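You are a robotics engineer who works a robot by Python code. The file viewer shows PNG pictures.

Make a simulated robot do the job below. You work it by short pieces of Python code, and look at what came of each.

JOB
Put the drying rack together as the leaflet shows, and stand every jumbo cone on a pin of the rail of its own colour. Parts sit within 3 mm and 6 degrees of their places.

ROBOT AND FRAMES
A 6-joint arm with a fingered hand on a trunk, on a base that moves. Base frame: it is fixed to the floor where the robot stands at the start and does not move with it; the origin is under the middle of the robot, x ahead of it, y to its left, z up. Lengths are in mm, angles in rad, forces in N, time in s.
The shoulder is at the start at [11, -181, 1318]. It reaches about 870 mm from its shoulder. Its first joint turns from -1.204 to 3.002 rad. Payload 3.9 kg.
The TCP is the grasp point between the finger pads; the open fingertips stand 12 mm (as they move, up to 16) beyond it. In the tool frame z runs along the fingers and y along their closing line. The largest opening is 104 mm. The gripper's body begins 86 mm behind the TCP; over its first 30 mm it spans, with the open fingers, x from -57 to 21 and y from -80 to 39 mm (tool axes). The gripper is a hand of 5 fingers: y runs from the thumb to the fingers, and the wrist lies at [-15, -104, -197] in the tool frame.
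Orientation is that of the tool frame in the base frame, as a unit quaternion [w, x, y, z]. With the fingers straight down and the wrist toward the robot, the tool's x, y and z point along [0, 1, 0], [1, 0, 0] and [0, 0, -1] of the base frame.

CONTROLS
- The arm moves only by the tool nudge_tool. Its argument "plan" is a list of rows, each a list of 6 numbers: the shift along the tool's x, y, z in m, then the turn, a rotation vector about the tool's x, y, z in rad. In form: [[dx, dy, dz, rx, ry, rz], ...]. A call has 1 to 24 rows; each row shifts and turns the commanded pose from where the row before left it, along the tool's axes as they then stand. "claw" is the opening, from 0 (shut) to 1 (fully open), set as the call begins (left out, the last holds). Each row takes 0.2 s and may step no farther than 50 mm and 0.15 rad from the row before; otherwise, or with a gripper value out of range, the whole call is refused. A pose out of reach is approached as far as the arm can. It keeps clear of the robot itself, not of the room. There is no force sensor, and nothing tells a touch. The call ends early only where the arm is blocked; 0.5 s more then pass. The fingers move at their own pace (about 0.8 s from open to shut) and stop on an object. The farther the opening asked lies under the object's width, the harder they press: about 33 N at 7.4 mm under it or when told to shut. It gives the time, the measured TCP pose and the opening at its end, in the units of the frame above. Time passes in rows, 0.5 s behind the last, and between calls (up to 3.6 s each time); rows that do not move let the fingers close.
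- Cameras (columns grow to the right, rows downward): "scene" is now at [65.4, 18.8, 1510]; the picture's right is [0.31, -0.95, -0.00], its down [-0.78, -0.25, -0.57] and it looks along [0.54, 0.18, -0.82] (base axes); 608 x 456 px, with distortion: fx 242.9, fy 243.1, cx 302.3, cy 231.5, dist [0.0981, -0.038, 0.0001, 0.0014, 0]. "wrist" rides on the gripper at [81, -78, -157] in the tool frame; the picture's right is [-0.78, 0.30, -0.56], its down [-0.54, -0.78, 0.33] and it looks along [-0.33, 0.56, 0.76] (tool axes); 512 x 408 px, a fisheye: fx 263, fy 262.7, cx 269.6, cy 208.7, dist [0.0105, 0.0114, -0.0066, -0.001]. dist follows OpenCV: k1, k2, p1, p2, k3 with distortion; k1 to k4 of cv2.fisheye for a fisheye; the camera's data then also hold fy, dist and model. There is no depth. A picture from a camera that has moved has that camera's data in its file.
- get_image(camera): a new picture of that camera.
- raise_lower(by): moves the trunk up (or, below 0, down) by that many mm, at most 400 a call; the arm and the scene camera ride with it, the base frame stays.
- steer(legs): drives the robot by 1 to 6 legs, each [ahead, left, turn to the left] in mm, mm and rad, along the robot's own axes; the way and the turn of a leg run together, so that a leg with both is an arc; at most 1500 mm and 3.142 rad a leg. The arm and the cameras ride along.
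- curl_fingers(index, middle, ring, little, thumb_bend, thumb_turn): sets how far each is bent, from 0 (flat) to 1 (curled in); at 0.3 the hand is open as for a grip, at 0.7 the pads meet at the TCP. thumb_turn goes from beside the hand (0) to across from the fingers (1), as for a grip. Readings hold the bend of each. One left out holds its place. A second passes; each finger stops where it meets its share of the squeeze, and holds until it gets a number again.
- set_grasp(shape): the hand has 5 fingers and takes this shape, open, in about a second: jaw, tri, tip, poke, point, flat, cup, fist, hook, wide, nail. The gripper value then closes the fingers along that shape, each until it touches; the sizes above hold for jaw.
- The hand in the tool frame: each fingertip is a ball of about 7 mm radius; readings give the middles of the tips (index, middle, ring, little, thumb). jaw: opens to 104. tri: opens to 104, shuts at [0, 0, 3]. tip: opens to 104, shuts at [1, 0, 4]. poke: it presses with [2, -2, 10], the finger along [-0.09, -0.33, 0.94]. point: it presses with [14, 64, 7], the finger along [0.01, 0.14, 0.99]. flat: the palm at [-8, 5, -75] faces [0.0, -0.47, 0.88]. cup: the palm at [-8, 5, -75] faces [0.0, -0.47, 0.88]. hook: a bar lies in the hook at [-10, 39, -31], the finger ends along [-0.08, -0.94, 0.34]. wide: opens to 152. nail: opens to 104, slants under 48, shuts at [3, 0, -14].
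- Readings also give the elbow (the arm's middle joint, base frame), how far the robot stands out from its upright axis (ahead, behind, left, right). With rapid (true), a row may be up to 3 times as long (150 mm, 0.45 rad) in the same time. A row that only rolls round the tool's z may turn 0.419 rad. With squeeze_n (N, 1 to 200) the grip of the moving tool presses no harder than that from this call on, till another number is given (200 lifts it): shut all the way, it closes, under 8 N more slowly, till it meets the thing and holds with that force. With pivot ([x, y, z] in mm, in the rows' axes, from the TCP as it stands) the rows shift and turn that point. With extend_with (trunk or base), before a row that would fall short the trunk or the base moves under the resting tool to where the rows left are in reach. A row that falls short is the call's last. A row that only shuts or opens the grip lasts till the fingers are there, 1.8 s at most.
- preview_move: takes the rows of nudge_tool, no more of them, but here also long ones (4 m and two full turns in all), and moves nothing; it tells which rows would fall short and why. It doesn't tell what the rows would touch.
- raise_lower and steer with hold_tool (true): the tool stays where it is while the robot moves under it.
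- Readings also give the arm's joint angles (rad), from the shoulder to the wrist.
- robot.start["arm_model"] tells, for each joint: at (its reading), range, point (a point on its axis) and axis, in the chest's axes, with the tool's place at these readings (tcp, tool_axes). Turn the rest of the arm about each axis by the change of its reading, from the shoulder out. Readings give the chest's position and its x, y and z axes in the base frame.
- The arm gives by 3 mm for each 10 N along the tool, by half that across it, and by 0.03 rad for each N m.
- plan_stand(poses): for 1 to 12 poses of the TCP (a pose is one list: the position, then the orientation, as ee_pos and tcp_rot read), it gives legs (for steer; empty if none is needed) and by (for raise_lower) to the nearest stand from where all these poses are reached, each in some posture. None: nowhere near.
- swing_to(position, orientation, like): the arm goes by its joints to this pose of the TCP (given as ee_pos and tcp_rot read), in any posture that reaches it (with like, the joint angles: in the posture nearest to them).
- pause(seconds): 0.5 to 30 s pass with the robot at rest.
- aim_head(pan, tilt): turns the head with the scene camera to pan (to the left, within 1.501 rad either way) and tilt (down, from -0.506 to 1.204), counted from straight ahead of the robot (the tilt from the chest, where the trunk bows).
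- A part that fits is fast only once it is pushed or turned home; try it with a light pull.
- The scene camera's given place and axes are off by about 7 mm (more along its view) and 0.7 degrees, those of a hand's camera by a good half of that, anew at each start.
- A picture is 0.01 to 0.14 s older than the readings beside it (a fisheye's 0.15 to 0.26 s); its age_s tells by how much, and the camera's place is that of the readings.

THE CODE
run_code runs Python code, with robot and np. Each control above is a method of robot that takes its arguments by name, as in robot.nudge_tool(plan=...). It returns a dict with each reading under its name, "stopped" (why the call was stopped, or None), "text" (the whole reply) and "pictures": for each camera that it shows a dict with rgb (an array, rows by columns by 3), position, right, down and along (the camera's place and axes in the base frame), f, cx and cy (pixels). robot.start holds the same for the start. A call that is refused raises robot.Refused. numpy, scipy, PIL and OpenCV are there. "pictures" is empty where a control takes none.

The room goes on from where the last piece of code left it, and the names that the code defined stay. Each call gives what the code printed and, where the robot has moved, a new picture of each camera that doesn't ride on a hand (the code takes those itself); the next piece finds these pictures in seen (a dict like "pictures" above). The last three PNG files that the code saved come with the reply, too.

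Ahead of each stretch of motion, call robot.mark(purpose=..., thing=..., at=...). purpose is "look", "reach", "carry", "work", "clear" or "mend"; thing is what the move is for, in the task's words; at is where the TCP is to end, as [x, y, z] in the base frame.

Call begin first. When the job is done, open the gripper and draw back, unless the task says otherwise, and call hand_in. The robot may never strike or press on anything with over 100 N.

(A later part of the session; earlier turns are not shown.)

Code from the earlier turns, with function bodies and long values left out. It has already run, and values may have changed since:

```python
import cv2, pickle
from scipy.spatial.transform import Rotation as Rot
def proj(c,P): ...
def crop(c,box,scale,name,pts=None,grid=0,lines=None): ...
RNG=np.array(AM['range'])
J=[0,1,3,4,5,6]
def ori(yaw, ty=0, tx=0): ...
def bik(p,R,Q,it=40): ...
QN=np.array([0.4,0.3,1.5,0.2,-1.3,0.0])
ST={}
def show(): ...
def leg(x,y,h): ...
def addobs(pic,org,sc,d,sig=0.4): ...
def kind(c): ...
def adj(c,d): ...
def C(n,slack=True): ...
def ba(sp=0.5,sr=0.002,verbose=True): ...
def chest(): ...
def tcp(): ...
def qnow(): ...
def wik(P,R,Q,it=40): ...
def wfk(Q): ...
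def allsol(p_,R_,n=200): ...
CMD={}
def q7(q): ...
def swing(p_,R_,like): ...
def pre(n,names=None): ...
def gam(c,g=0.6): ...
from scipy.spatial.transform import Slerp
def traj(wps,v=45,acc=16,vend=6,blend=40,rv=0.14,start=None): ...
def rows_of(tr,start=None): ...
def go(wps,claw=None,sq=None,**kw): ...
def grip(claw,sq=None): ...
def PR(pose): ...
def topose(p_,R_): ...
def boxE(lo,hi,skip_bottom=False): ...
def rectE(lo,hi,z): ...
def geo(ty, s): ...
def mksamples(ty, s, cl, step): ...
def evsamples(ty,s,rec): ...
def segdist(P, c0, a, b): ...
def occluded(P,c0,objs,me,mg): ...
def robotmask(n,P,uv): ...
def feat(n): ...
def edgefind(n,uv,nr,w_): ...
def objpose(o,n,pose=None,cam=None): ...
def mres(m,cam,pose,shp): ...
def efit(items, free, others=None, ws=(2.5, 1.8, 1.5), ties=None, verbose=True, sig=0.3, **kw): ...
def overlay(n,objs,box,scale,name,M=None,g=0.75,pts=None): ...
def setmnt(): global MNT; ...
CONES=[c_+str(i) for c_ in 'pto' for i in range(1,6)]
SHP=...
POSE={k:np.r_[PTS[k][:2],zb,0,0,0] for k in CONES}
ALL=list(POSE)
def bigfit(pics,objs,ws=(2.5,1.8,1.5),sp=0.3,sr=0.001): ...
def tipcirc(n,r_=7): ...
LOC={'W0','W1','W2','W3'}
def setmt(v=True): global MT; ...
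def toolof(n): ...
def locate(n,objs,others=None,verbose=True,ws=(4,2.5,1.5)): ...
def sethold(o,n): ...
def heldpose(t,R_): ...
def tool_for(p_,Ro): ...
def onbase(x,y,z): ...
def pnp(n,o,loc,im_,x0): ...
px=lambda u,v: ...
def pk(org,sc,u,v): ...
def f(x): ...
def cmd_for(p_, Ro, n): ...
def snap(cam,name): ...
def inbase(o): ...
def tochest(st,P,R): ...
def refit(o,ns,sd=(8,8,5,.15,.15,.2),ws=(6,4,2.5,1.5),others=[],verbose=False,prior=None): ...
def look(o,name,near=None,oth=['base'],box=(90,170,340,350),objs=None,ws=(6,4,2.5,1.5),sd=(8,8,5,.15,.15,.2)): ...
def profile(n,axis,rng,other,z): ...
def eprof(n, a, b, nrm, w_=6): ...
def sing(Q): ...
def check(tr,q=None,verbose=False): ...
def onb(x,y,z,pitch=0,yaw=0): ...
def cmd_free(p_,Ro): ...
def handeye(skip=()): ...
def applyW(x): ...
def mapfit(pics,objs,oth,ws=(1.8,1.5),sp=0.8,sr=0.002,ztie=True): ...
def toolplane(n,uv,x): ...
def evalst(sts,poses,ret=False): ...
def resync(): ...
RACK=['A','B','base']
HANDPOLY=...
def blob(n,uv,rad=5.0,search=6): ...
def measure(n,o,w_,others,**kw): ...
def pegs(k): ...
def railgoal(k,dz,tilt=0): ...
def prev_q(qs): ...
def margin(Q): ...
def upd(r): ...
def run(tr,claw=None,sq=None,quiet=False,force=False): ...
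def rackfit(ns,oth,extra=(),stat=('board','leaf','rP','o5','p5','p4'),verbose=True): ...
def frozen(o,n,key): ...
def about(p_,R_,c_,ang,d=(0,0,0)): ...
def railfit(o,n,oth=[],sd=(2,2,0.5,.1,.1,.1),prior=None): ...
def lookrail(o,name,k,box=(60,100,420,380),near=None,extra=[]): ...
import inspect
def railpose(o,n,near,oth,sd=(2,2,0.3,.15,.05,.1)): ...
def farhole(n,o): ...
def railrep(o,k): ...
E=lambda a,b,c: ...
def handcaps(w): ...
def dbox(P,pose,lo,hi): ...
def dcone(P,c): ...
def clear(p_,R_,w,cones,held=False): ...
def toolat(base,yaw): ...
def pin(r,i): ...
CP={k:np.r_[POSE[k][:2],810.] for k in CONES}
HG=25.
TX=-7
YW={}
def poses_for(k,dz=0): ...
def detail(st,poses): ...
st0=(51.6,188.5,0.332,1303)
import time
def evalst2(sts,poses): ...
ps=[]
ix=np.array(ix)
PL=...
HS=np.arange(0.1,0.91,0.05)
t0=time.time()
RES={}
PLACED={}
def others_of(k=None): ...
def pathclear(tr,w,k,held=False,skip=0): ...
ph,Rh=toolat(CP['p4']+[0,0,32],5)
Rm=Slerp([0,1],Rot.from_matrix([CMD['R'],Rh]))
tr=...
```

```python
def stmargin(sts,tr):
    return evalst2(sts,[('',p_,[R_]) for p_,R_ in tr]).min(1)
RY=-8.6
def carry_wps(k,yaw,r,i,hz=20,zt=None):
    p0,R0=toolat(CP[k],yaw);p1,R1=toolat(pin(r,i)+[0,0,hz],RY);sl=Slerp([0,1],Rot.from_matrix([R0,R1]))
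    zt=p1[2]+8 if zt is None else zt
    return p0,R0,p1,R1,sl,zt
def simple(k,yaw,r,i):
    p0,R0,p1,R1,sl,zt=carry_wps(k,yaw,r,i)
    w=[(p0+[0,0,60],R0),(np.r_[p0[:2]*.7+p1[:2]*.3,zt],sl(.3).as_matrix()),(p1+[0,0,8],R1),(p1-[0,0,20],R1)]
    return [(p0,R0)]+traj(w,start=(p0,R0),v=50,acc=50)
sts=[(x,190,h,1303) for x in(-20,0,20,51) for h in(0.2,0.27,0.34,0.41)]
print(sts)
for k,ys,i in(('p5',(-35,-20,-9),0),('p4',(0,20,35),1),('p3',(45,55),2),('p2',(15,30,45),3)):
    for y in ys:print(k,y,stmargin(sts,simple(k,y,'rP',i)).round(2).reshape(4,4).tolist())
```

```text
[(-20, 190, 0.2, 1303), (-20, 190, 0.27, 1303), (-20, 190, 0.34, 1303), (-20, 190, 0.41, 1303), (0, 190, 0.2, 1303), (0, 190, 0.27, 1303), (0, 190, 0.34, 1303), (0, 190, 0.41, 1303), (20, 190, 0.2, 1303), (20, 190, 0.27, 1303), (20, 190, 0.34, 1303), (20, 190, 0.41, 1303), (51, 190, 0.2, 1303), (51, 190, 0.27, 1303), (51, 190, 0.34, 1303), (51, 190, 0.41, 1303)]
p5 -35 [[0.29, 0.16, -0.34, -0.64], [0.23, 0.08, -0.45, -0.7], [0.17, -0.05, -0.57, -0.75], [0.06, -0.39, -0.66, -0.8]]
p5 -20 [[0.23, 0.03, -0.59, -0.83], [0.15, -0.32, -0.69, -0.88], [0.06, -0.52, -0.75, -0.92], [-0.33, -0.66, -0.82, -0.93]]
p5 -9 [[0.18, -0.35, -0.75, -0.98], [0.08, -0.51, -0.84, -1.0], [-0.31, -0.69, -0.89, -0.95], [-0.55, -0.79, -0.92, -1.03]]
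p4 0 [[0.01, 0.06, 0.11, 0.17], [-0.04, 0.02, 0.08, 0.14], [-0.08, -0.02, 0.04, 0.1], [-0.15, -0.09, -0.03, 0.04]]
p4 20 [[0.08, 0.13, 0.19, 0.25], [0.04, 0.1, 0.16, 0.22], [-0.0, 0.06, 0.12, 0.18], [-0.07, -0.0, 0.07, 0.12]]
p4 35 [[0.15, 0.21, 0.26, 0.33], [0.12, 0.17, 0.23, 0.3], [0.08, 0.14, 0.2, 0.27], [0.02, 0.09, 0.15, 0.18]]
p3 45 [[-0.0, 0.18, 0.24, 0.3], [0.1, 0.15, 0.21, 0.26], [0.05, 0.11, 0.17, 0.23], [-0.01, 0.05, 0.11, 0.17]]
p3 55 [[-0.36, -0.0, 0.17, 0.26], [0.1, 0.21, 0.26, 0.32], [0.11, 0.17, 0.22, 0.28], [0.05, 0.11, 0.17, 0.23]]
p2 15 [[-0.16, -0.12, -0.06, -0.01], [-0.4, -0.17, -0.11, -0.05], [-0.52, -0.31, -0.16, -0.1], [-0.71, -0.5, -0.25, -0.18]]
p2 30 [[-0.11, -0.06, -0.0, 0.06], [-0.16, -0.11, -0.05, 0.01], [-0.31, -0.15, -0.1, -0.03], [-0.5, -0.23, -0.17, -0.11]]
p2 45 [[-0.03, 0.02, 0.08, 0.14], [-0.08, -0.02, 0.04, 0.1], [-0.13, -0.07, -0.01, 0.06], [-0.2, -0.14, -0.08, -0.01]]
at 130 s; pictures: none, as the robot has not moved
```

```python
robot.mark(purpose='clear',thing='pink rail',at=[641,-77,978])
p0=CMD['p'].copy();R0=CMD['R'].copy()
tr=[(p0+[0,0,1.5],R0),(p0+[0,0,3],R0)]
tr+=traj([(p0+[0,0,30],R0),(p0+[0,0,55],ori(-15,0,TX))],v=25,acc=12,vend=8,start=tr[-1])
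print(check(tr))
run(tr,claw=0.32)
c=snap('wrist','W61');M=locate('W61',['board','leaf','p5','o5','p4','rO','rT']+RACK,others=RACK+['rO','rT','rP'],verbose=False)
M,a,b=refit('rP',['W61'],sd=(2,2,.3,.003,.01,.02),ws=(3,2,1.5),others=[]);print(a,b);railrep('rP',2)
def pinlines(n,r):
    t,R_=PR(POSE[r]);return [pin(r,i)+R_@[0,0,z] for i in range(5) for z in(0,11.5)]
overlay('W61',['rP','rT','rO'],(20,100,420,408),3.5,'a.png',M)
robot.mark(purpose='reach',thing='pink cone',at=[458,-170,839])
upd(robot.steer(legs=[leg(0,190,0.23)]));resync();show()
```

```text
{'margin': 0.58, 'err': 0.0, 'step': 0.24, 'elbowz': 1035, 'sing': 70, 'q': array([ 0.17,  0.57,  1.89,  0.13, -1.43,  0.49])}
t 131.9 rows 6 cmd [640.8 -77.1 978.4] d [ 0.1 -0.6 -0.1] dr [ 1. -4. -1.] w 34.4 m 0.58
155 0.09
tilt [-0.14  1.08  0.3 ]
   right hole bottom - peg top [  0.4   0.1 -14. ]
   left hole bottom - peg top [ -1.1   0.8 -14.1]
t 133.5 tcp [556.7, -133.5, 977.5] q [0.051, 0.822, 0.566, 0.036] w 34.4 base [-2.7, 190.9, 0.226] chest [-29.0, 180.1, 1302.8] J [ 0.131  0.595  1.923  0.12  -1.41   0.73 ]
at 134 s; pictures: scene, a.png
```

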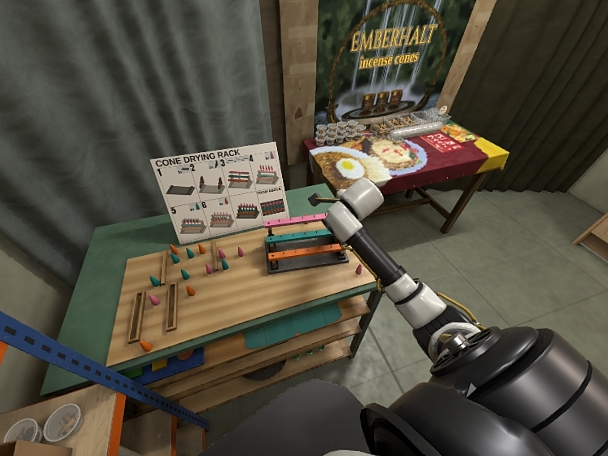

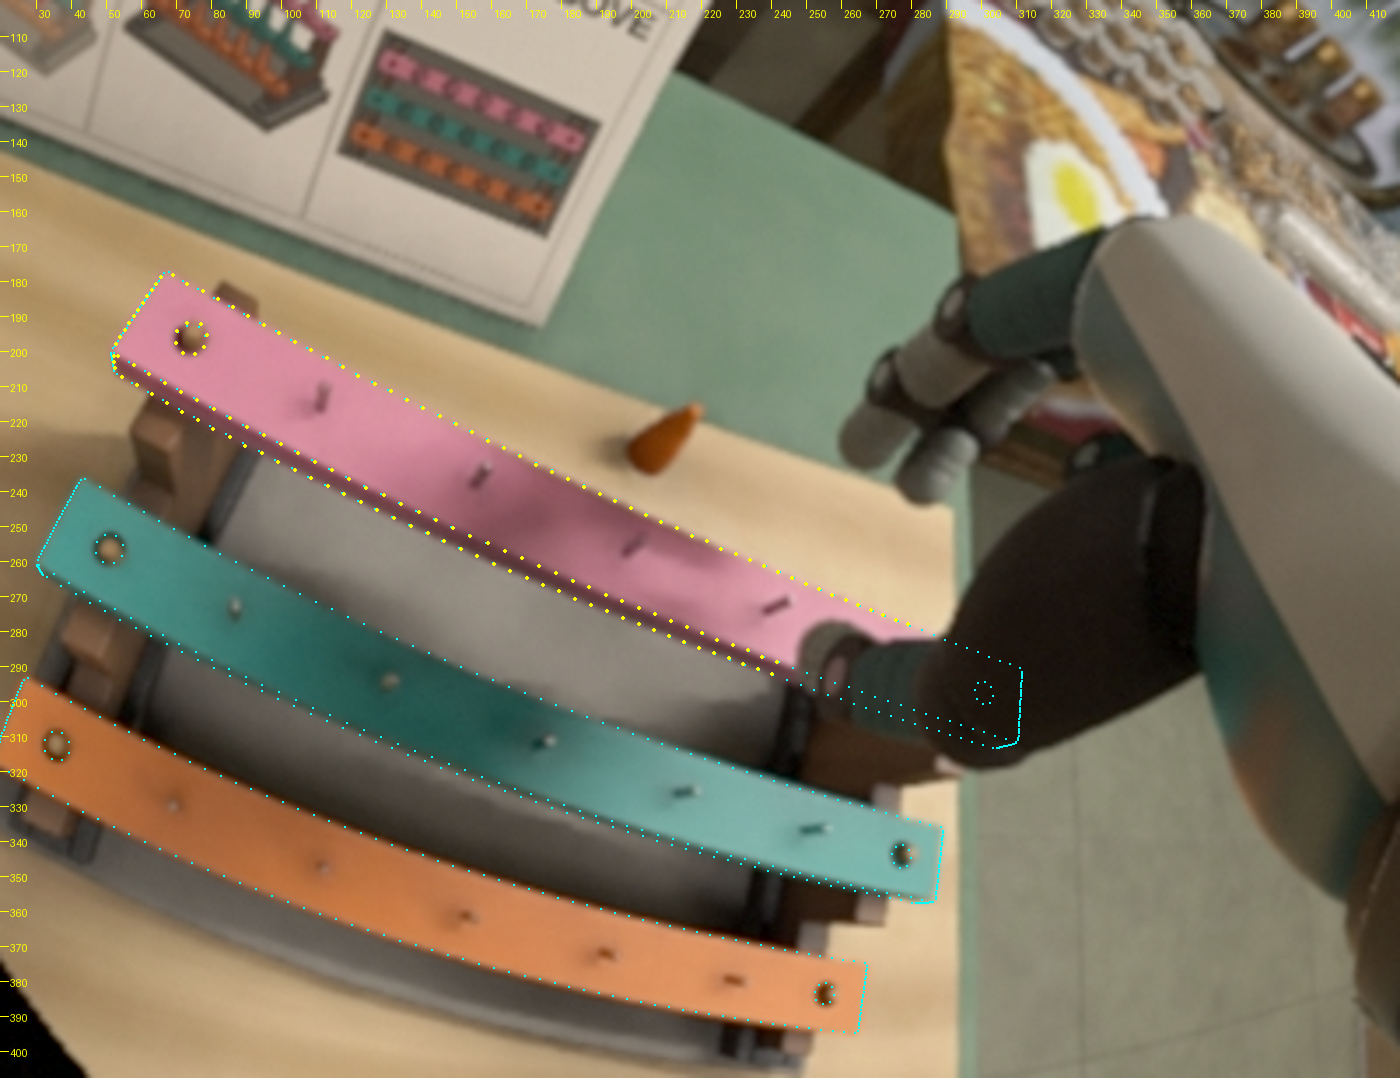

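```python
c=snap('wrist','W62');M=locate('W62',['board','leaf','p5','o5','rO','rT','rP']+RACK,others=RACK+['rO','rT','rP'],verbose=False,ws=(7,4,2.5,1.5))
print('tool-cmd',(toolof('W62')[0]-CMD['p']).round(1))
for r in('rO','rT','rP'):
    pr=POSE[r].copy();pr[3]=0;pr[4]=0
    M,a,b=refit(r,['W61','W62']+(['W60','W57','W53'] if r!='rP' else []),sd=(2,2,.5,.003,.002,.02),ws=(3,2,1.5),others=RACK+[x for x in('rO','rT','rP') if x!=r],prior=pr);print(r,a,b,POSE[r].round(3))
def pinl(n):
    L=[]
    for r in('rO','rT','rP'):
        for i in range(5):L.append(proj(C(n),[pin(r,i),pin(r,i)+[0,0,11.5]]))
    return L
crop(gam(C('W62'),.8),(20,100,300,330),5,'a.png',lines=pinl('W62'))
crop(gam(C('W61'),.8),(60,190,280,400),6,'b.png',lines=pinl('W61'))
```

```text
tool-cmd [-1.   2.1  1.1]
rO 710 0.11 [554.886 -24.134 855.363   0.001  -0.     -0.151]
rT 527 0.15 [601.05  -30.514 885.016  -0.      0.     -0.156]
rP 353 0.13 [646.469 -37.856 915.35   -0.      0.     -0.144]
at 134 s; pictures: a.png, b.png
```

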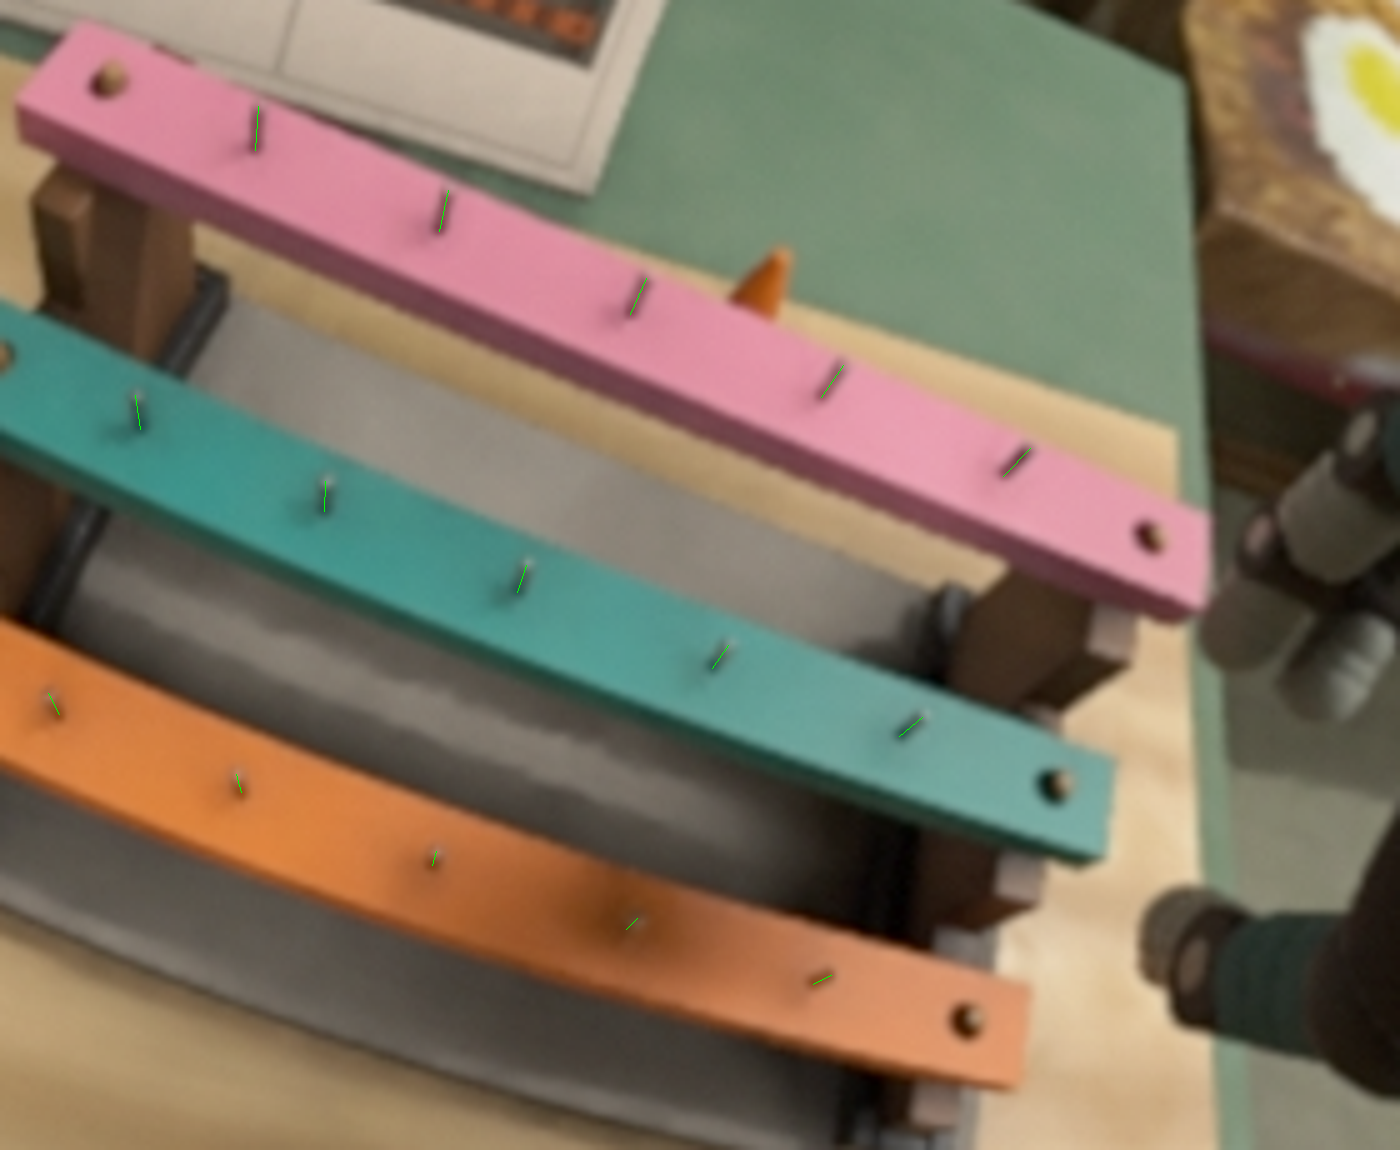

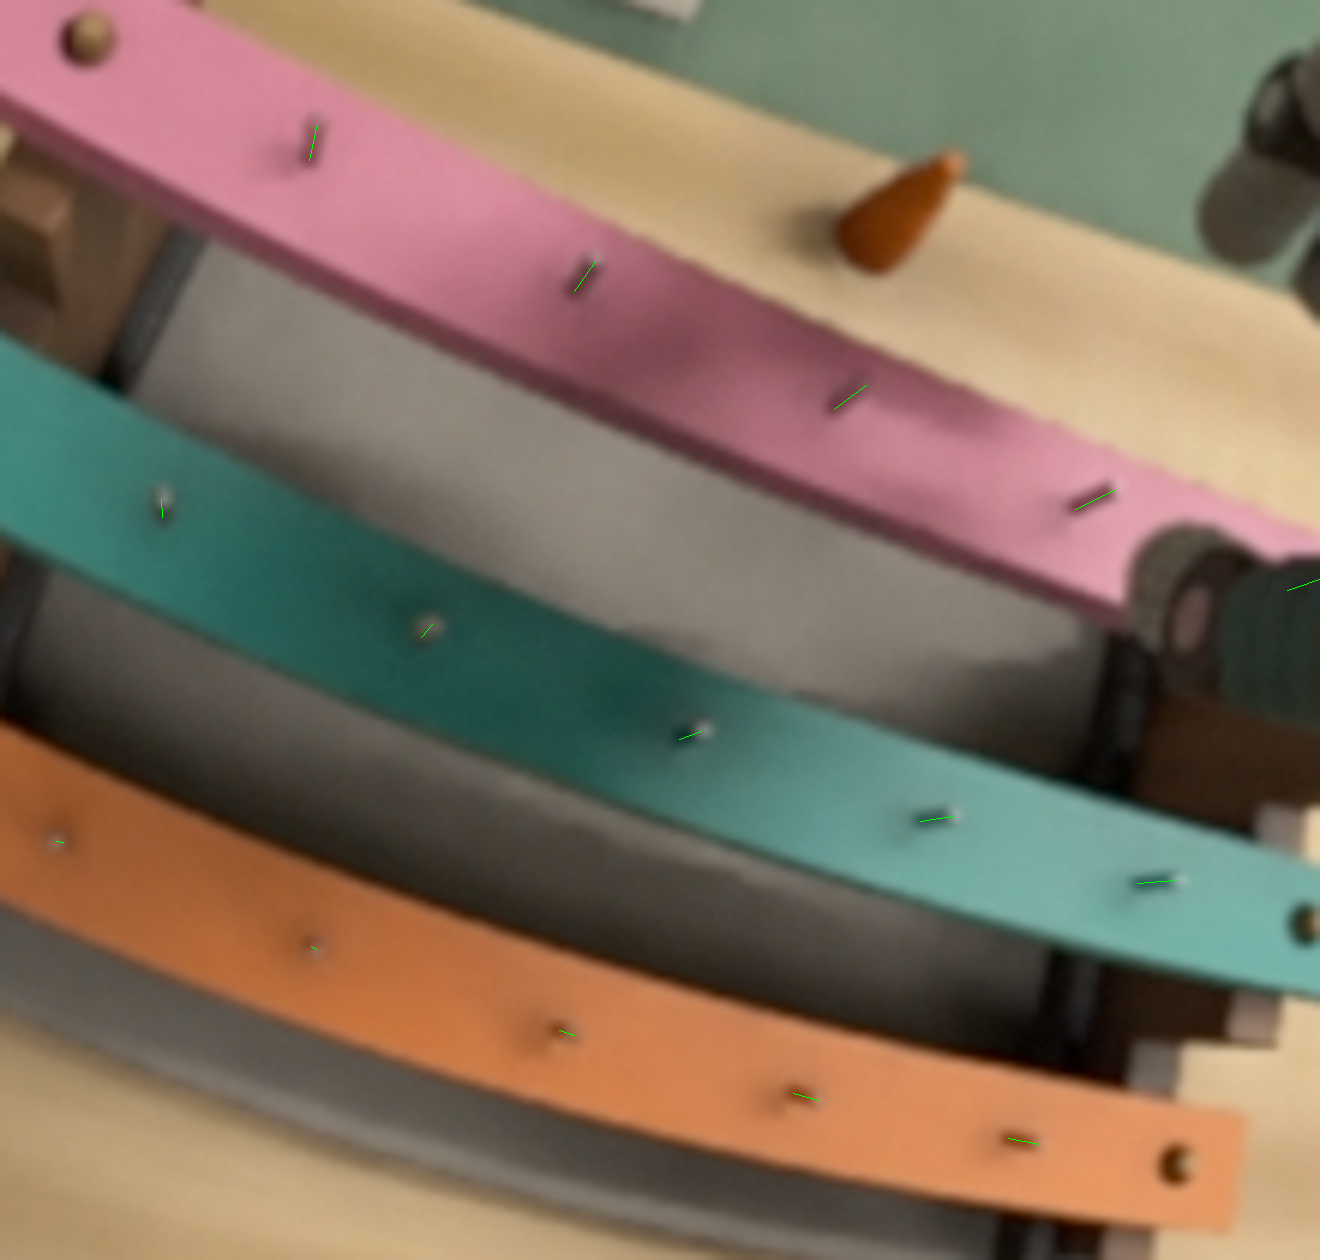

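```python
OFF=toolof('W62')[0]-CMD['p']
ph,Rh=toolat(CP['p5']+[0,0,30],-35);ph=ph-OFF
tr=traj([(np.r_[ph[:2]+[8,3],925],Rh),(ph,Rh)],v=42,acc=14,vend=4,blend=45)
print(check(tr),min(pathclear(tr,34,None)))
run(tr+[tr[-1]],claw=0.22)
c=snap('wrist','W63');M=locate('W63',['board','leaf','o5','rO','rT','rP']+RACK,others=ALL,verbose=False,ws=(5,2.5,1.5))
print('tool-cmd',(toolof('W63')[0]-CMD['p']).round(1),ST['fingertips'])
old=POSE['p5'].copy()
M2,a,b=refit('p5',['W63'],sd=(3,3,.01,1e-4,1e-4,1e-4),ws=(4,2.5,1.5));print(a,b,POSE['p5'][:3].round(1),(POSE['p5']-old)[:3].round(1))
overlay('W63',['p5','base','rO','board'],(0,80,400,408),3.5,'a.png',M+M2)
```

```text
{'margin': 0.49, 'err': 0.0, 'step': 0.18, 'elbowz': 1030, 'sing': 57, 'q': array([-0.25,  0.59,  1.92, -0.09, -1.24,  0.92])} (13.6, 'p5')
t 136.0 rows 8 cmd [ 457.7 -171.4  867.2] d [1.8 1.  0.1] dr [-2.  4.  0.] w 22.4 m 0.49
tool-cmd [ 1.8  2.7 -0.1] [[8.7, 18.4, 3.9], [-8.5, 19.3, 3.7], [-25.6, -7.1, -56.5], [-36.4, -7.7, -62.2], [-0.5, -18.9, 3.0]]
43 0.13 [ 457.9 -170.2  808.9] [-0.2  0.1 -0. ]
at 136 s; pictures: scene, a.png
```

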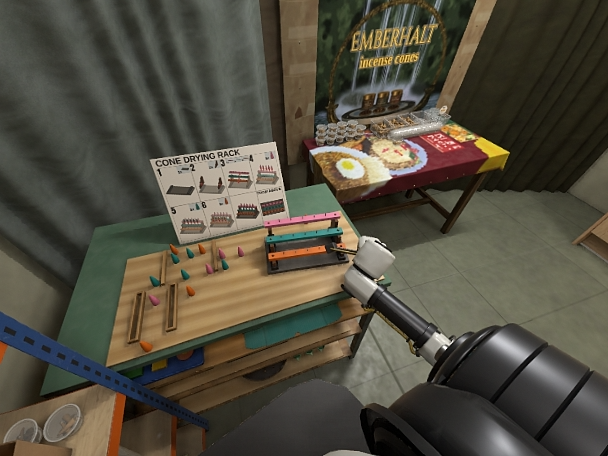

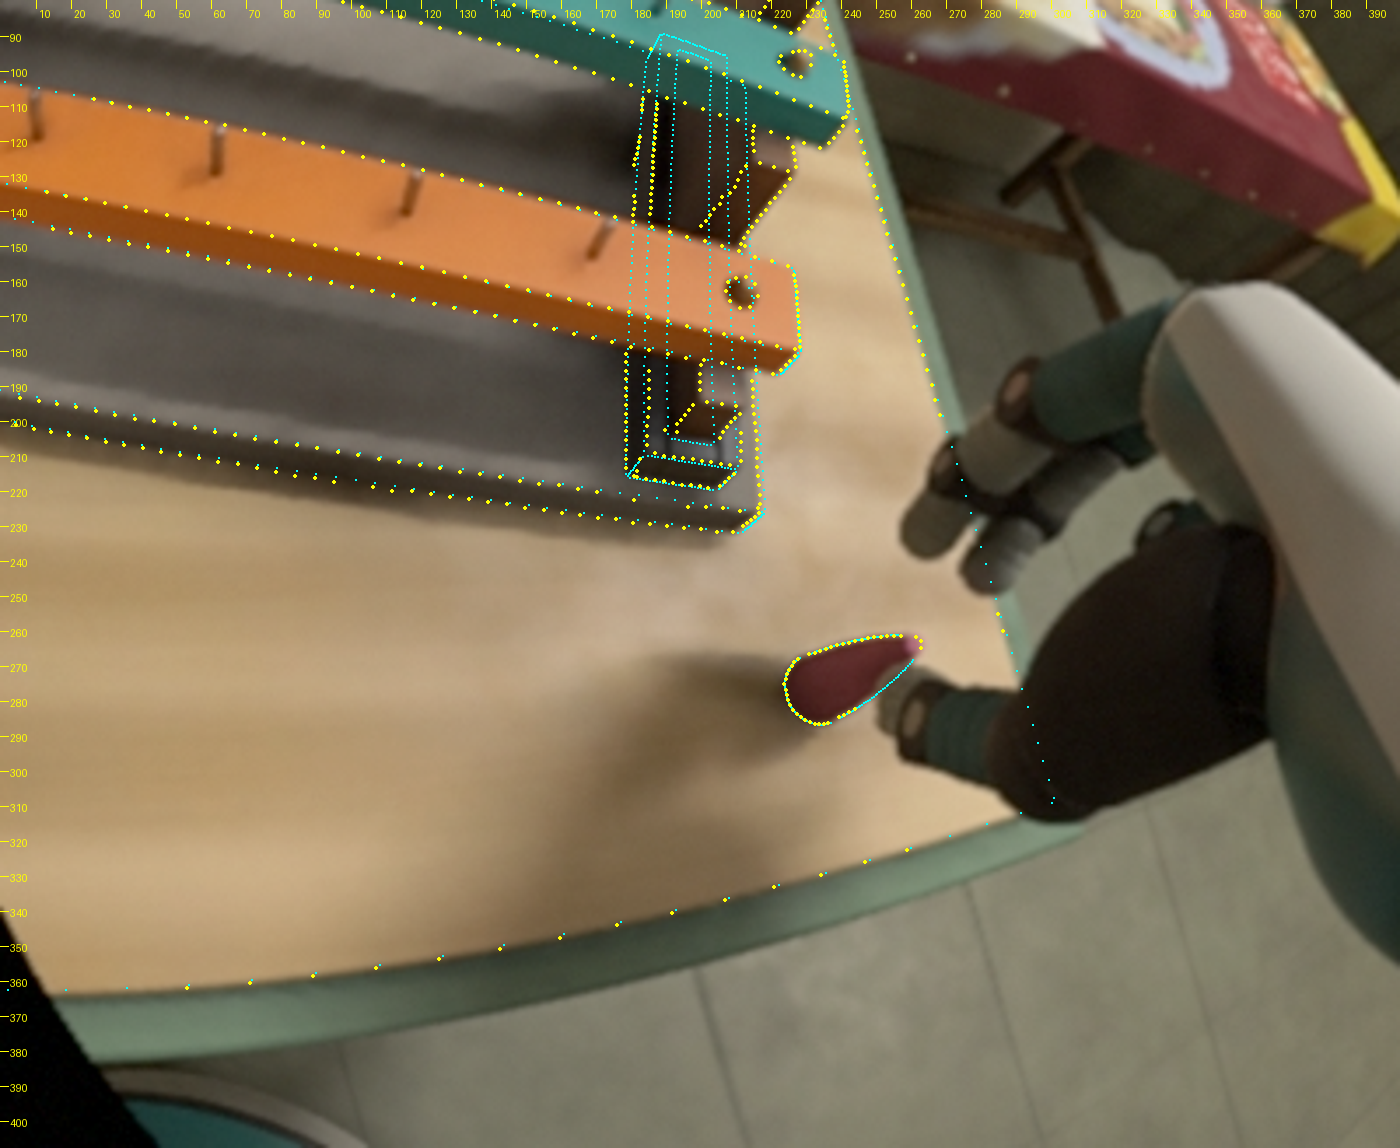

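```python
from scipy.ndimage import map_coordinates
from scipy.optimize import least_squares
CS=SHP['cone'].copy()
TH=np.linspace(0,2*np.pi,48,endpoint=False)
def conepts(x,s):
    R_=Rot.from_rotvec([x[3],x[4],0]).as_matrix()
    P=np.concatenate([np.c_[r*np.cos(TH),r*np.sin(TH),np.full(48,s[4]*k/3)] for k,r in enumerate(s[:4])])
    return x[:3]+P@R_.T
def handmask(n,fingers=False):
    c=C(n);t,R_=toolof(n);m=np.zeros(c['rgb'].shape[:2],np.uint8);ft=np.array(c['st']['fingertips']);tp=ft[4]
    ip=tp+[0,-9.3,-20];mc=np.array([2,-33+0.33*tp[1],-52.]);cm=np.array([4,-28,-88.])
    L=[(tp,ip,8.8),(ip,mc,10.5),(mc,cm,19),(np.array([8,30,-82.]),np.array([8,-40,-118.]),20)]
    if fingers:
        for f in ft[:2]:L+=[(f,f+[0,8.8,-13.6],8.5),(f+[0,8.8,-13.6],np.array([f[0]*1.15,22.7+.55*f[1],-35]),9.5),(np.array([f[0]*1.15,22.7+.55*f[1],-35]),np.array([f[0]*1.2,30,-78]),10.5)]
    for a,b,r in L:
        for q in np.linspace(a,b,10):
            P=t+R_@q;uv=proj(c,P)[0];cv2.circle(m,(int(round(uv[0]*8)),int(round(uv[1]*8))),int(8*(c['f']*r/np.linalg.norm(P-c['position'])+1)),1,-1,shift=3)
    return m
def coneedges(n,x,s,w,mask,col):
    c=C(n);uv=proj(c,conepts(x,s));h=cv2.convexHull(uv.astype(np.float32))[:,0].astype(float);h=np.r_[h,h[:1]]
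    S=np.r_[0,np.cumsum(np.linalg.norm(np.diff(h,axis=0),axis=1))];ss=np.arange(0,S[-1],1.2);at=lambda q:np.c_[np.interp(q%S[-1],S,h[:,0]),np.interp(q%S[-1],S,h[:,1])]
    q=at(ss);T=at(ss+.8)-at(ss-.8);T/=np.linalg.norm(T,axis=1)[:,None];N=np.c_[T[:,1],-T[:,0]];N*=np.sign(((q-q.mean(0))*N).sum(1))[:,None]
    F=c['rgb'].astype(float);smp=lambda p:np.stack([map_coordinates(F[:,:,k],[p[...,1],p[...,0]],order=1,mode='nearest') for k in range(3)],-1)
    ds=np.arange(-w-1,w+1.01,.25);P=q[:,None]+ds[None,:,None]*N[:,None]
    pr=sum(smp(P+o*T[:,None]) for o in(-.7,0,.7))/3
    g=pr[:,8:]-pr[:,:-8];dm=ds[4:-4];lum=g.mean(2,keepdims=True);G=np.sqrt(((g-lum)**2).sum(2)*4+lum[...,0]**2)
    Gw=G*np.exp(-.5*(dm/(w*.8))**2);i=Gw.argmax(1);out=[]
    for k in range(len(q)):
        j=i[k]
        while 0<j<len(dm)-1 and max(G[k,j-1],G[k,j+1])>G[k,j]:j+=1 if G[k,j+1]>G[k,j-1] else -1
        if j<1 or j>len(dm)-2 or G[k,j]<10:continue
        a,b,d=G[k,j-1:j+2];e=q[k]+(dm[j]+.25*.5*(a-d)/(a-2*b+d-1e-9))*N[k]
        u,v=int(round(e[0])),int(round(e[1]))
        if not(2<u<F.shape[1]-3 and 2<v<F.shape[0]-3) or mask[v,u]:continue
        r_,g_,b_=smp((e-2.2*N[k])[None])[0]
        ok={'p':r_>1.22*g_ and b_>.9*g_,'t':g_>1.18*r_,'o':r_>1.4*g_ and g_>1.25*b_}[col]
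        if ok:out.append(np.r_[e,N[k],min(1,G[k,j]/30)])
    return np.array(out).reshape(-1,5),h
def coneres(n,x,s,E_):
    uv=proj(C(n),conepts(x,s));return ((E_[:,:2]*E_[:,2:4]).sum(1)-(uv@E_[:,2:4].T).max(0))*E_[:,4]
# calibration
use=[];MK={}
for n in sorted(LOC,key=lambda a:int(a[1:].split('_')[0])):
    if '_' in n:continue
    c=C(n);MK[n]=cv2.dilate(handmask(n,True),np.ones((5,5)))
    for k in CONES:
        x=np.r_[POSE[k][:3],0,0];uv=proj(c,x[:3]+[0,0,20])[0];d=np.linalg.norm(x[:3]-c['position'])
        if d<340 and 25<uv[0]<350 and 25<uv[1]<385 and not MK[n][int(uv[1]),int(uv[0])]:
            E_,h=coneedges(n,x,CS,2.5,MK[n],k[0])
            if len(E_)>45:use.append((n,k,E_))
print(len(use),{k:sum(u[1]==k for u in use) for k in CONES})
ks=sorted({u[1] for u in use})
def f(v):
    return np.concatenate([coneres(n,np.r_[v[6+2*ks.index(k):8+2*ks.index(k)],v[5],0,0],v[:5],E_) for n,k,E_ in use])
v0=np.r_[CS,808.6,np.concatenate([POSE[k][:2] for k in ks])]
s=least_squares(f,v0,loss='soft_l1',f_scale=.3,diff_step=None,x_scale=1);v=s.x
print(v[:6].round(2),np.median(np.abs(f(v0))),np.median(np.abs(s.fun)));print({k:(v[6+2*i:8+2*i]-POSE[k][:2]).round(1).tolist() for i,k in enumerate(ks)})
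```

```text
69 {'p1': 7, 'p2': 1, 'p3': 2, 'p4': 22, 'p5': 19, 't1': 4, 't2': 2, 't3': 0, 't4': 2, 't5': 0, 'o1': 5, 'o2': 4, 'o3': 0, 'o4': 0, 'o5': 1}
[  9.43   8.15   5.98   2.35  44.31 808.45] 0.23867482605402301 0.2027663727397453
{'o1': [-0.0, -0.3], 'o2': [0.0, -0.1], 'o5': [0.1, -0.1], 'p1': [-0.2, -0.2], 'p2': [0.1, -0.3], 'p3': [-0.5, -0.3], 'p4': [-0.1, -0.2], 'p5': [-0.2, -0.4], 't1': [0.2, 0.0], 't2': [0.0, -0.1], 't4': [-0.3, -0.1]}
at 136 s; pictures: none, as the robot has not moved
```

```python
CS=v[:5].copy();ZB=808.5
CP={k:np.r_[POSE[k][:2],ZB] for k in CONES}
def fitcone(n,col,x0,res_prior,ws=(4,2.5,1.5),fingers=False):
    mask=handmask(n,fingers);x=np.array(x0,float)
    for w in ws:
        E_,h=coneedges(n,x,CS,w,mask,col)
        def f(x):
            r=coneres(n,x,CS,E_)/0.5 if len(E_) else np.zeros(0);sc=w*0.5;r=np.sign(r)*sc*np.sqrt(np.log1p((r/sc)**2))
            return np.r_[r,res_prior(x)]
        s=least_squares(lambda d:f(x+d*[1,1,1,.02,.02]),np.zeros(5),diff_step=None,method='lm');x=x+s.x*[1,1,1,.02,.02]
    r=coneres(n,x,CS,E_);uv=proj(C(n),conepts(x,CS));h=cv2.convexHull(uv.astype(np.float32))[:,0];h=np.r_[h,h[:1]]
    return x,E_,h,(len(E_),round(float(np.median(np.abs(r))),2) if len(r) else None)
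def standing(n,k):
    x0=np.r_[CP[k],0,0];x,E_,h,q=fitcone(n,k[0],x0,lambda x:(x-x0)/[3,3,.02,1e-3,1e-3]);return x,E_,h,q
def showcone(n,E_,h,name='a.png',extra=[],box=(200,205,320,325),sc=8):
    crop(gam(C(n),.7),box,sc,name,pts=E_[:,:2],lines=[h]+extra)
def intool(n,x,hh=None):
    t,R_=toolof(n);a=Rot.from_rotvec([x[3],x[4],0]).as_matrix()[:,2];return (x[:3]+a*(HG if hh is None else hh)-t)@R_
x,E_,h,q=standing('W63','p5');print(x.round(2),q);CP['p5'][:2]=x[:2]
OFF=toolof('W63')[0]-CMD['p'];pg,Rg=toolat(CP['p5'],-35);pg=pg-OFF
tr=traj([(pg+[0,0,20],Rg),(pg,Rg)],v=14,acc=8,vend=3,blend=5);run(tr+[tr[-1]])
c=snap('wrist','W64');M=locate('W64',['board','leaf','o5','rO','rT','rP']+RACK,others=ALL,verbose=False,ws=(4,2.5,1.5))
x,E_,h,q=standing('W64','p5');print(x.round(2),q,'in tool',intool('W64',x).round(1),'tool-cmd',(toolof('W64')[0]-CMD['p']).round(1),ST['fingertips'])
showcone('W64',E_,h,extra=tipcirc('W64'))
```

```text
[ 457.82 -170.26  808.5    -0.     -0.  ] (12, 0.07)
t 137.2 rows 5 cmd [ 454.6 -172.   837. ] d [0.5 1.2 0.7] dr [-3.  6.  0.] w 22.4 m 0.48
[ 458.18 -170.09  808.5    -0.      0.  ] (13, 0.1) in tool [-0.2  1.3  5. ] tool-cmd [2.1 3.1 1.4] [[8.7, 18.4, 3.9], [-8.5, 19.3, 3.7], [-25.6, -7.1, -56.5], [-36.4, -7.7, -62.2], [-0.5, -18.9, 3.0]]
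at 137 s; pictures: scene, a.png
```

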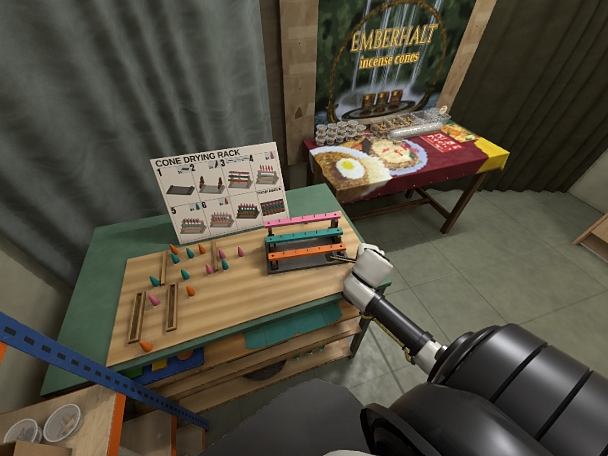

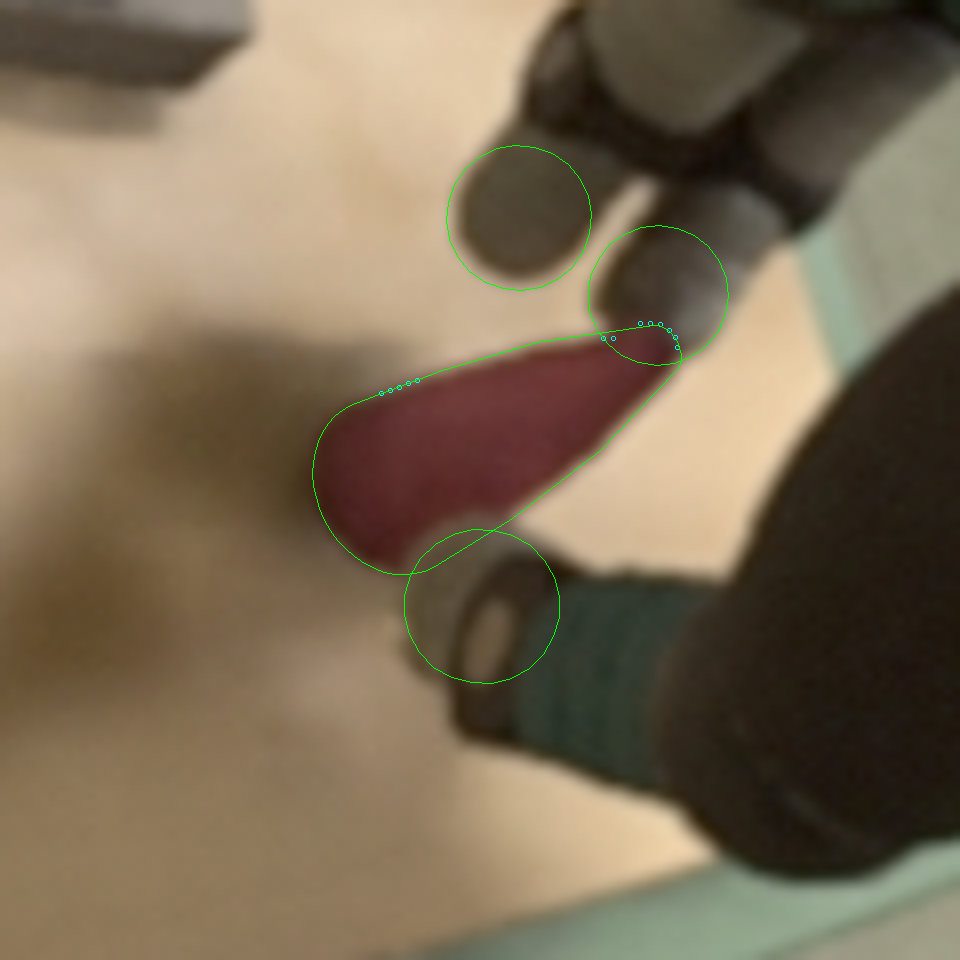

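```python
print(C('W64')['rgb'][262,255],C('W64')['rgb'][255,270],C('W64')['rgb'][255,235],C('W64')['rgb'][290,220])
src=inspect.getsource(coneedges).replace("'p':r_>1.22*g_ and b_>.9*g_","'p':(r_>1.22*g_ and b_>.88*g_) or (r_>1.45*g_ and b_>.72*g_)");exec(src)
x,E_,h,q=standing('W64','p5');print(x.round(2),q,'in tool',intool('W64',x).round(1));CP['p5'][:2]=x[:2]
grip(0,sq=6)
c=snap('wrist','W65');M=locate('W65',['board','leaf','o5','rO','rT','rP']+RACK,others=ALL,verbose=False,ws=(4,2.5,1.5))
x0=np.r_[CP['p5'],0,0]
x,E_,h,q=fitcone('W65','p',x0,lambda x:(x-x0-[0,0,9*np.hypot(x[3],x[4]),0,0])/[2,2,.1,.08,.08]);print(x[:3].round(2),np.degrees(x[3:]).round(1),q,'in tool',intool('W65',x).round(1),'tool-cmd',(toolof('W65')[0]-CMD['p']).round(1))
showcone('W65',E_,h,extra=tipcirc('W65'))
```

```text
[64 24 22] [70 27 26] [62 45 25] [86 65 40]
[ 458.12 -169.99  808.5     0.     -0.  ] (77, 0.11) in tool [-0.1  1.2  5. ]
t 138.7 w 5.6 tips [[8.5, 7.8, 3.7], [-7.6, 8.8, 4.0], [-25.1, -7.6, -59.2], [-36.5, -7.6, -66.0], [-0.4, -11.8, 2.7]] d [0.5 1.2 0.8]
[ 458.88 -170.68  808.81] [ 0.1 -2. ] (62, 0.09) in tool [-0.8  1.6  3.2] tool-cmd [ 2.3  3.  -0.2]
at 139 s; pictures: scene, a.png
```

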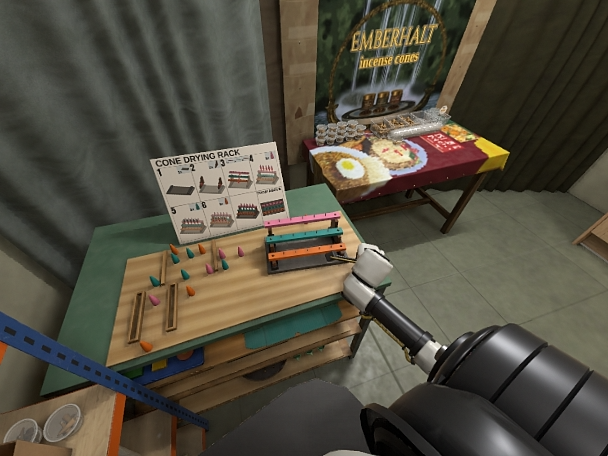

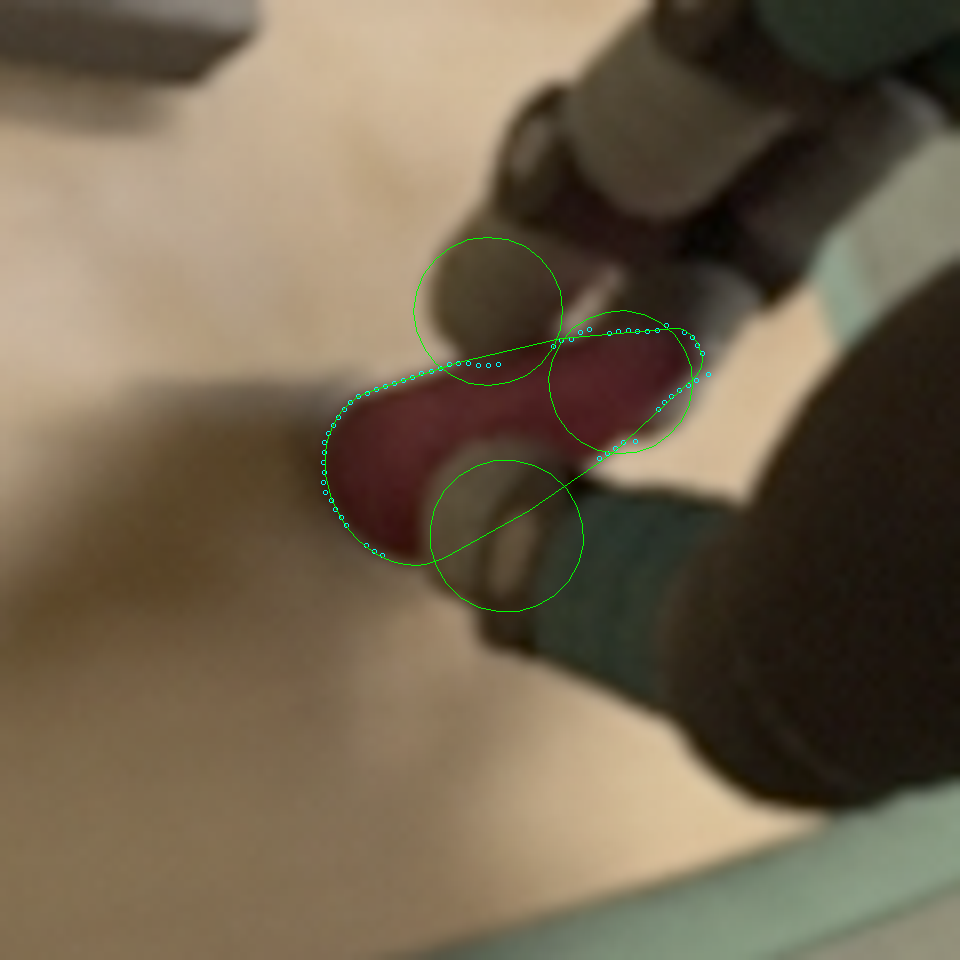

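```python
HC={}
def setcone(n,x):
    t,R_=toolof(n);HC['b']=(x[:3]-t)@R_;HC['a']=Rot.from_rotvec([x[3],x[4],0]).as_matrix()[:,2]@R_
def conex(t,R_):
    a=R_@HC['a'];rv=np.cross([0,0,1.],a);rv*=np.arcsin(min(1,np.linalg.norm(rv)))/(np.linalg.norm(rv)+1e-12);return np.r_[t+R_@HC['b'],rv[:2]]
def placepose(target,yaw=RY,fix=1.0,lim=5):
    R_=ori(yaw,0,TX);a=R_@HC['a'];rv=np.cross(a,[0,0,1.])*fix;m=np.linalg.norm(rv)
    if m>np.radians(lim):rv*=np.radians(lim)/m
    R_=Rot.from_rotvec(rv).as_matrix()@R_;return np.array(target)-R_@HC['b'],R_
setcone('W65',x);HC0=dict(HC);print(HC)
robot.mark(purpose='carry',thing='pink cone',at=(pin('rP',0)+[0,0,28]).round().tolist())
p1,R1=placepose(pin('rP',0)+[0,0,18]);p1=p1-[0.5,2.3,-0.5]
sl=Slerp([0,1],Rot.from_matrix([CMD['R'],R1]));p0=CMD['p'].copy()
tr=traj([(p0+[3,0,70],CMD['R']),(np.r_[p0[:2]*.45+p1[:2]*.55,p1[2]+2],sl(.6).as_matrix()),(p1+[0,0,7],R1),(p1,R1)],v=40,acc=10,vend=3,blend=45)
print(check(tr))
for (p_,R_),c_ in zip(tr,pathclear(tr,8,'p5',True)):print(p_.round(),c_)
```

```text
{'b': array([-0.15 , -0.827, 28.063]), 'a': array([-0.025,  0.097, -0.995])}
{'margin': 0.5, 'err': 0.0, 'step': 0.22, 'elbowz': 1023, 'sing': 57, 'q': array([ 0.43,  0.47,  1.58,  0.2 , -1.33,  0.14])}
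[ 455. -172.  847.] (43.3, 'rO')
[ 456. -172.  866.] (45.0, 'rO')
[ 460. -171.  893.] (48.8, 'rO')
[ 479. -165.  921.] (46.9, 'rO')
[ 509. -156.  943.] (43.3, 'rO')
[ 540. -146.  963.] (43.1, 'rT')
[ 574. -136.  974.] (39.9, 'A')
[ 604. -127.  977.] (22.9, 'rP')
[ 625. -121.  978.] (19.6, 'rP')
[ 633. -118.  975.] (16.0, 'rP')
[ 633. -118.  972.] (13.1, 'rP')
at 139 s; pictures: none, as the robot has not moved
```

```python
run(tr+[tr[-1]]*2)
NW=[66]
def wsnap():
    n='W%d'%NW[0];NW[0]+=1;snap('wrist',n);return n
def withmask(n):
    global HANDPOLY
    return None
def holdlook(k,r,i,show_=True,sdz=0.3):
    n=wsnap();POSE[k][:]=np.r_[conex(*toolof(n)),0]
    for j in PLACED:POSE[j][:]=np.r_[pin(*PLACED[j]),0,0,0]
    objs=['board','leaf','rO','rT','rP']+RACK+[j for j in CONES if j!=k and j not in PLACED and np.linalg.norm(CP[j]-toolof(n)[0])<330]
    M=locate(n,objs,others=ALL,verbose=False,ws=(5,2.5,1.5))
    M2,a,b=refit(r,[n],sd=(.4,.4,.01,1e-4,1e-4,.003),ws=(2,1.5),others=[o for o in ALL if o!=r])
    t,R_=toolof(n);x0=conex(t,R_)
    def pri(x):
        bt=(x[:3]-t)@R_;gp=intool(n,x)-(HC0['b']+HG*HC0['a'])
        return np.r_[(bt[2]-HC0['b'][2])/sdz,gp[:2]/1.0,(x[3:]-x0[3:])/.05]
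    x,E_,h,q=fitcone(n,k[0],x0,pri,ws=(3,2,1.5));setcone(n,x)
    d=(x[:3]-pin(r,i))@PR(POSE['base'])[1]
    print(n,'foot-pin',d.round(1),'tilt',np.degrees(x[3:]).round(1),q,'foot in tool',HC['b'].round(1),'tool-cmd',(t-CMD['p']).round(1),'rail',POSE[r][[0,1,5]].round(3),'w',ST['grip_width'])
    if show_:showcone(n,E_,h,extra=[proj(C(n),[pin(r,j),pin(r,j)+[0,0,11.5]]) for j in range(5)],box=(170,190,330,330),sc=7)
    return n,x
print([o for o in ALL])
n,x=holdlook('p5','rP',0)
```

```text
t 142.3 rows 13 cmd [ 632.8 -118.2  972. ] d [0.2 1.2 0.6] dr [-0.  3.  1.] w 4.0 m 0.5
['p1', 'p2', 'p3', 'p4', 'p5', 't1', 't2', 't3', 't4', 't5', 'o1', 'o2', 'o3', 'o4', 'o5', 'A', 'hA', 'B', 'hB', 'rP', 'rT', 'rO', 'board', 'leaf', 'base']
W66 foot-pin [ 2.1 -0.2 17.8] tilt [-1.5 -0.6] (63, 0.18) foot in tool [-1.1 -0.7 28.1] tool-cmd [ 2.6  2.9 -0.7] rail [646.466 -37.751  -0.144] w 4.0
at 142 s; pictures: scene, a.png
```

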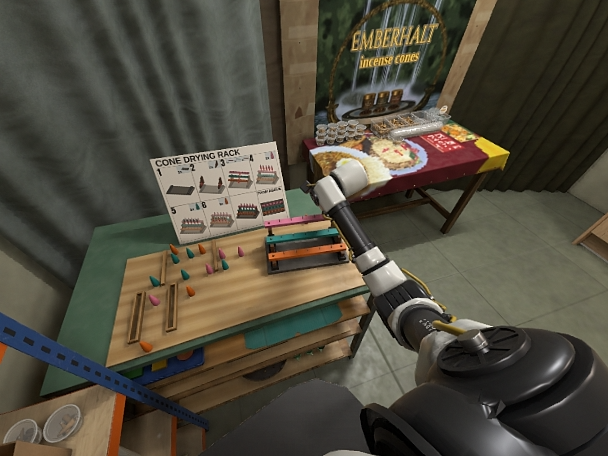

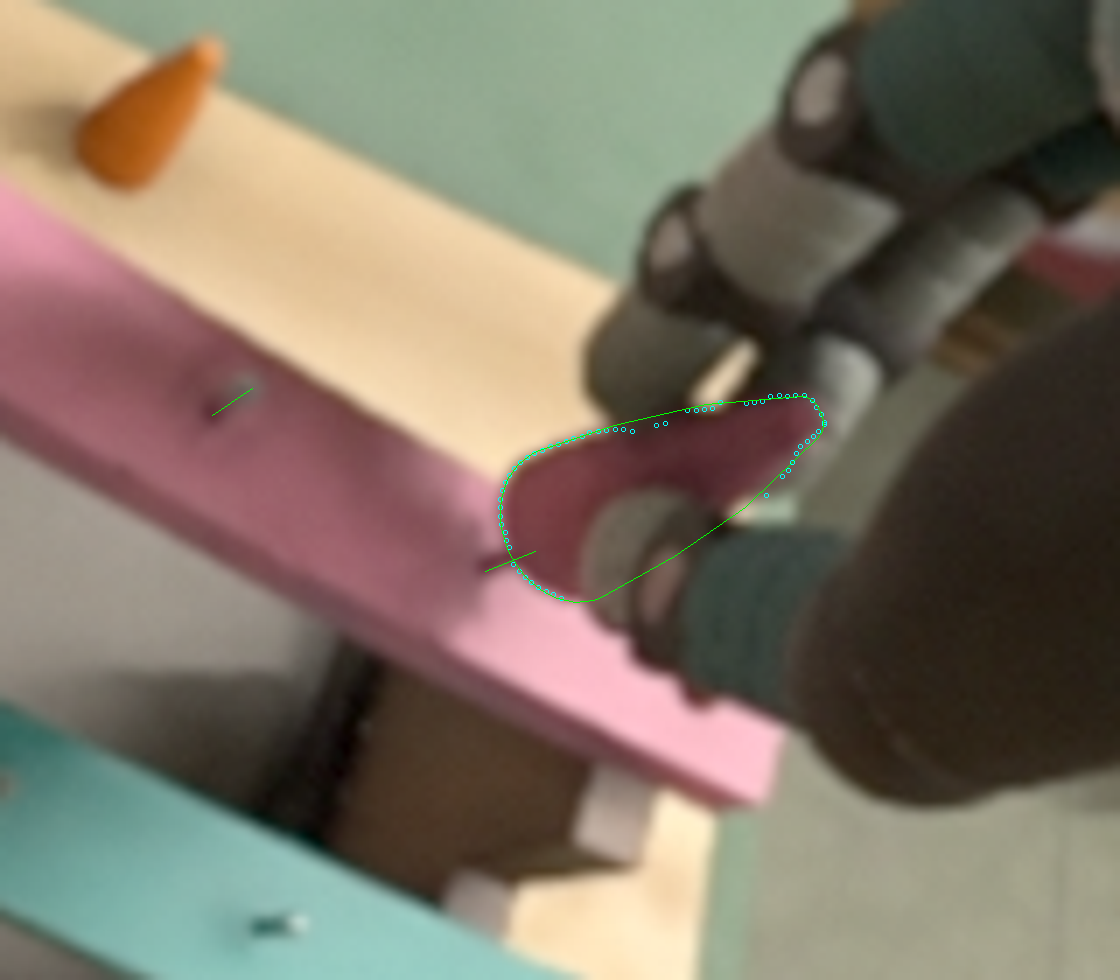

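```python
def railedge(n,r):
    t,R_=PR(POSE[r]);ys=np.linspace(-129.7,129.7,40)
    return [proj(C(n),t+np.c_[np.full(40,x),ys,np.full(40,z)]@R_.T) for x,z in((12.08,10.15),(-12.08,10.15),(-12.08,0))]
pp=np.concatenate([proj(C(n),[pin('rP',j),pin('rP',j)+[0,0,10.5]]) for j in range(5)])
crop(gam(C(n),.7),(140,195,260,295),11,'a.png',pts=pp,lines=railedge(n,'rP'))
crop(gam(C(n),.7),(50,140,170,240),11,'b.png',pts=pp,lines=railedge(n,'rP'))
```

```text
at 142 s; pictures: a.png, b.png
```

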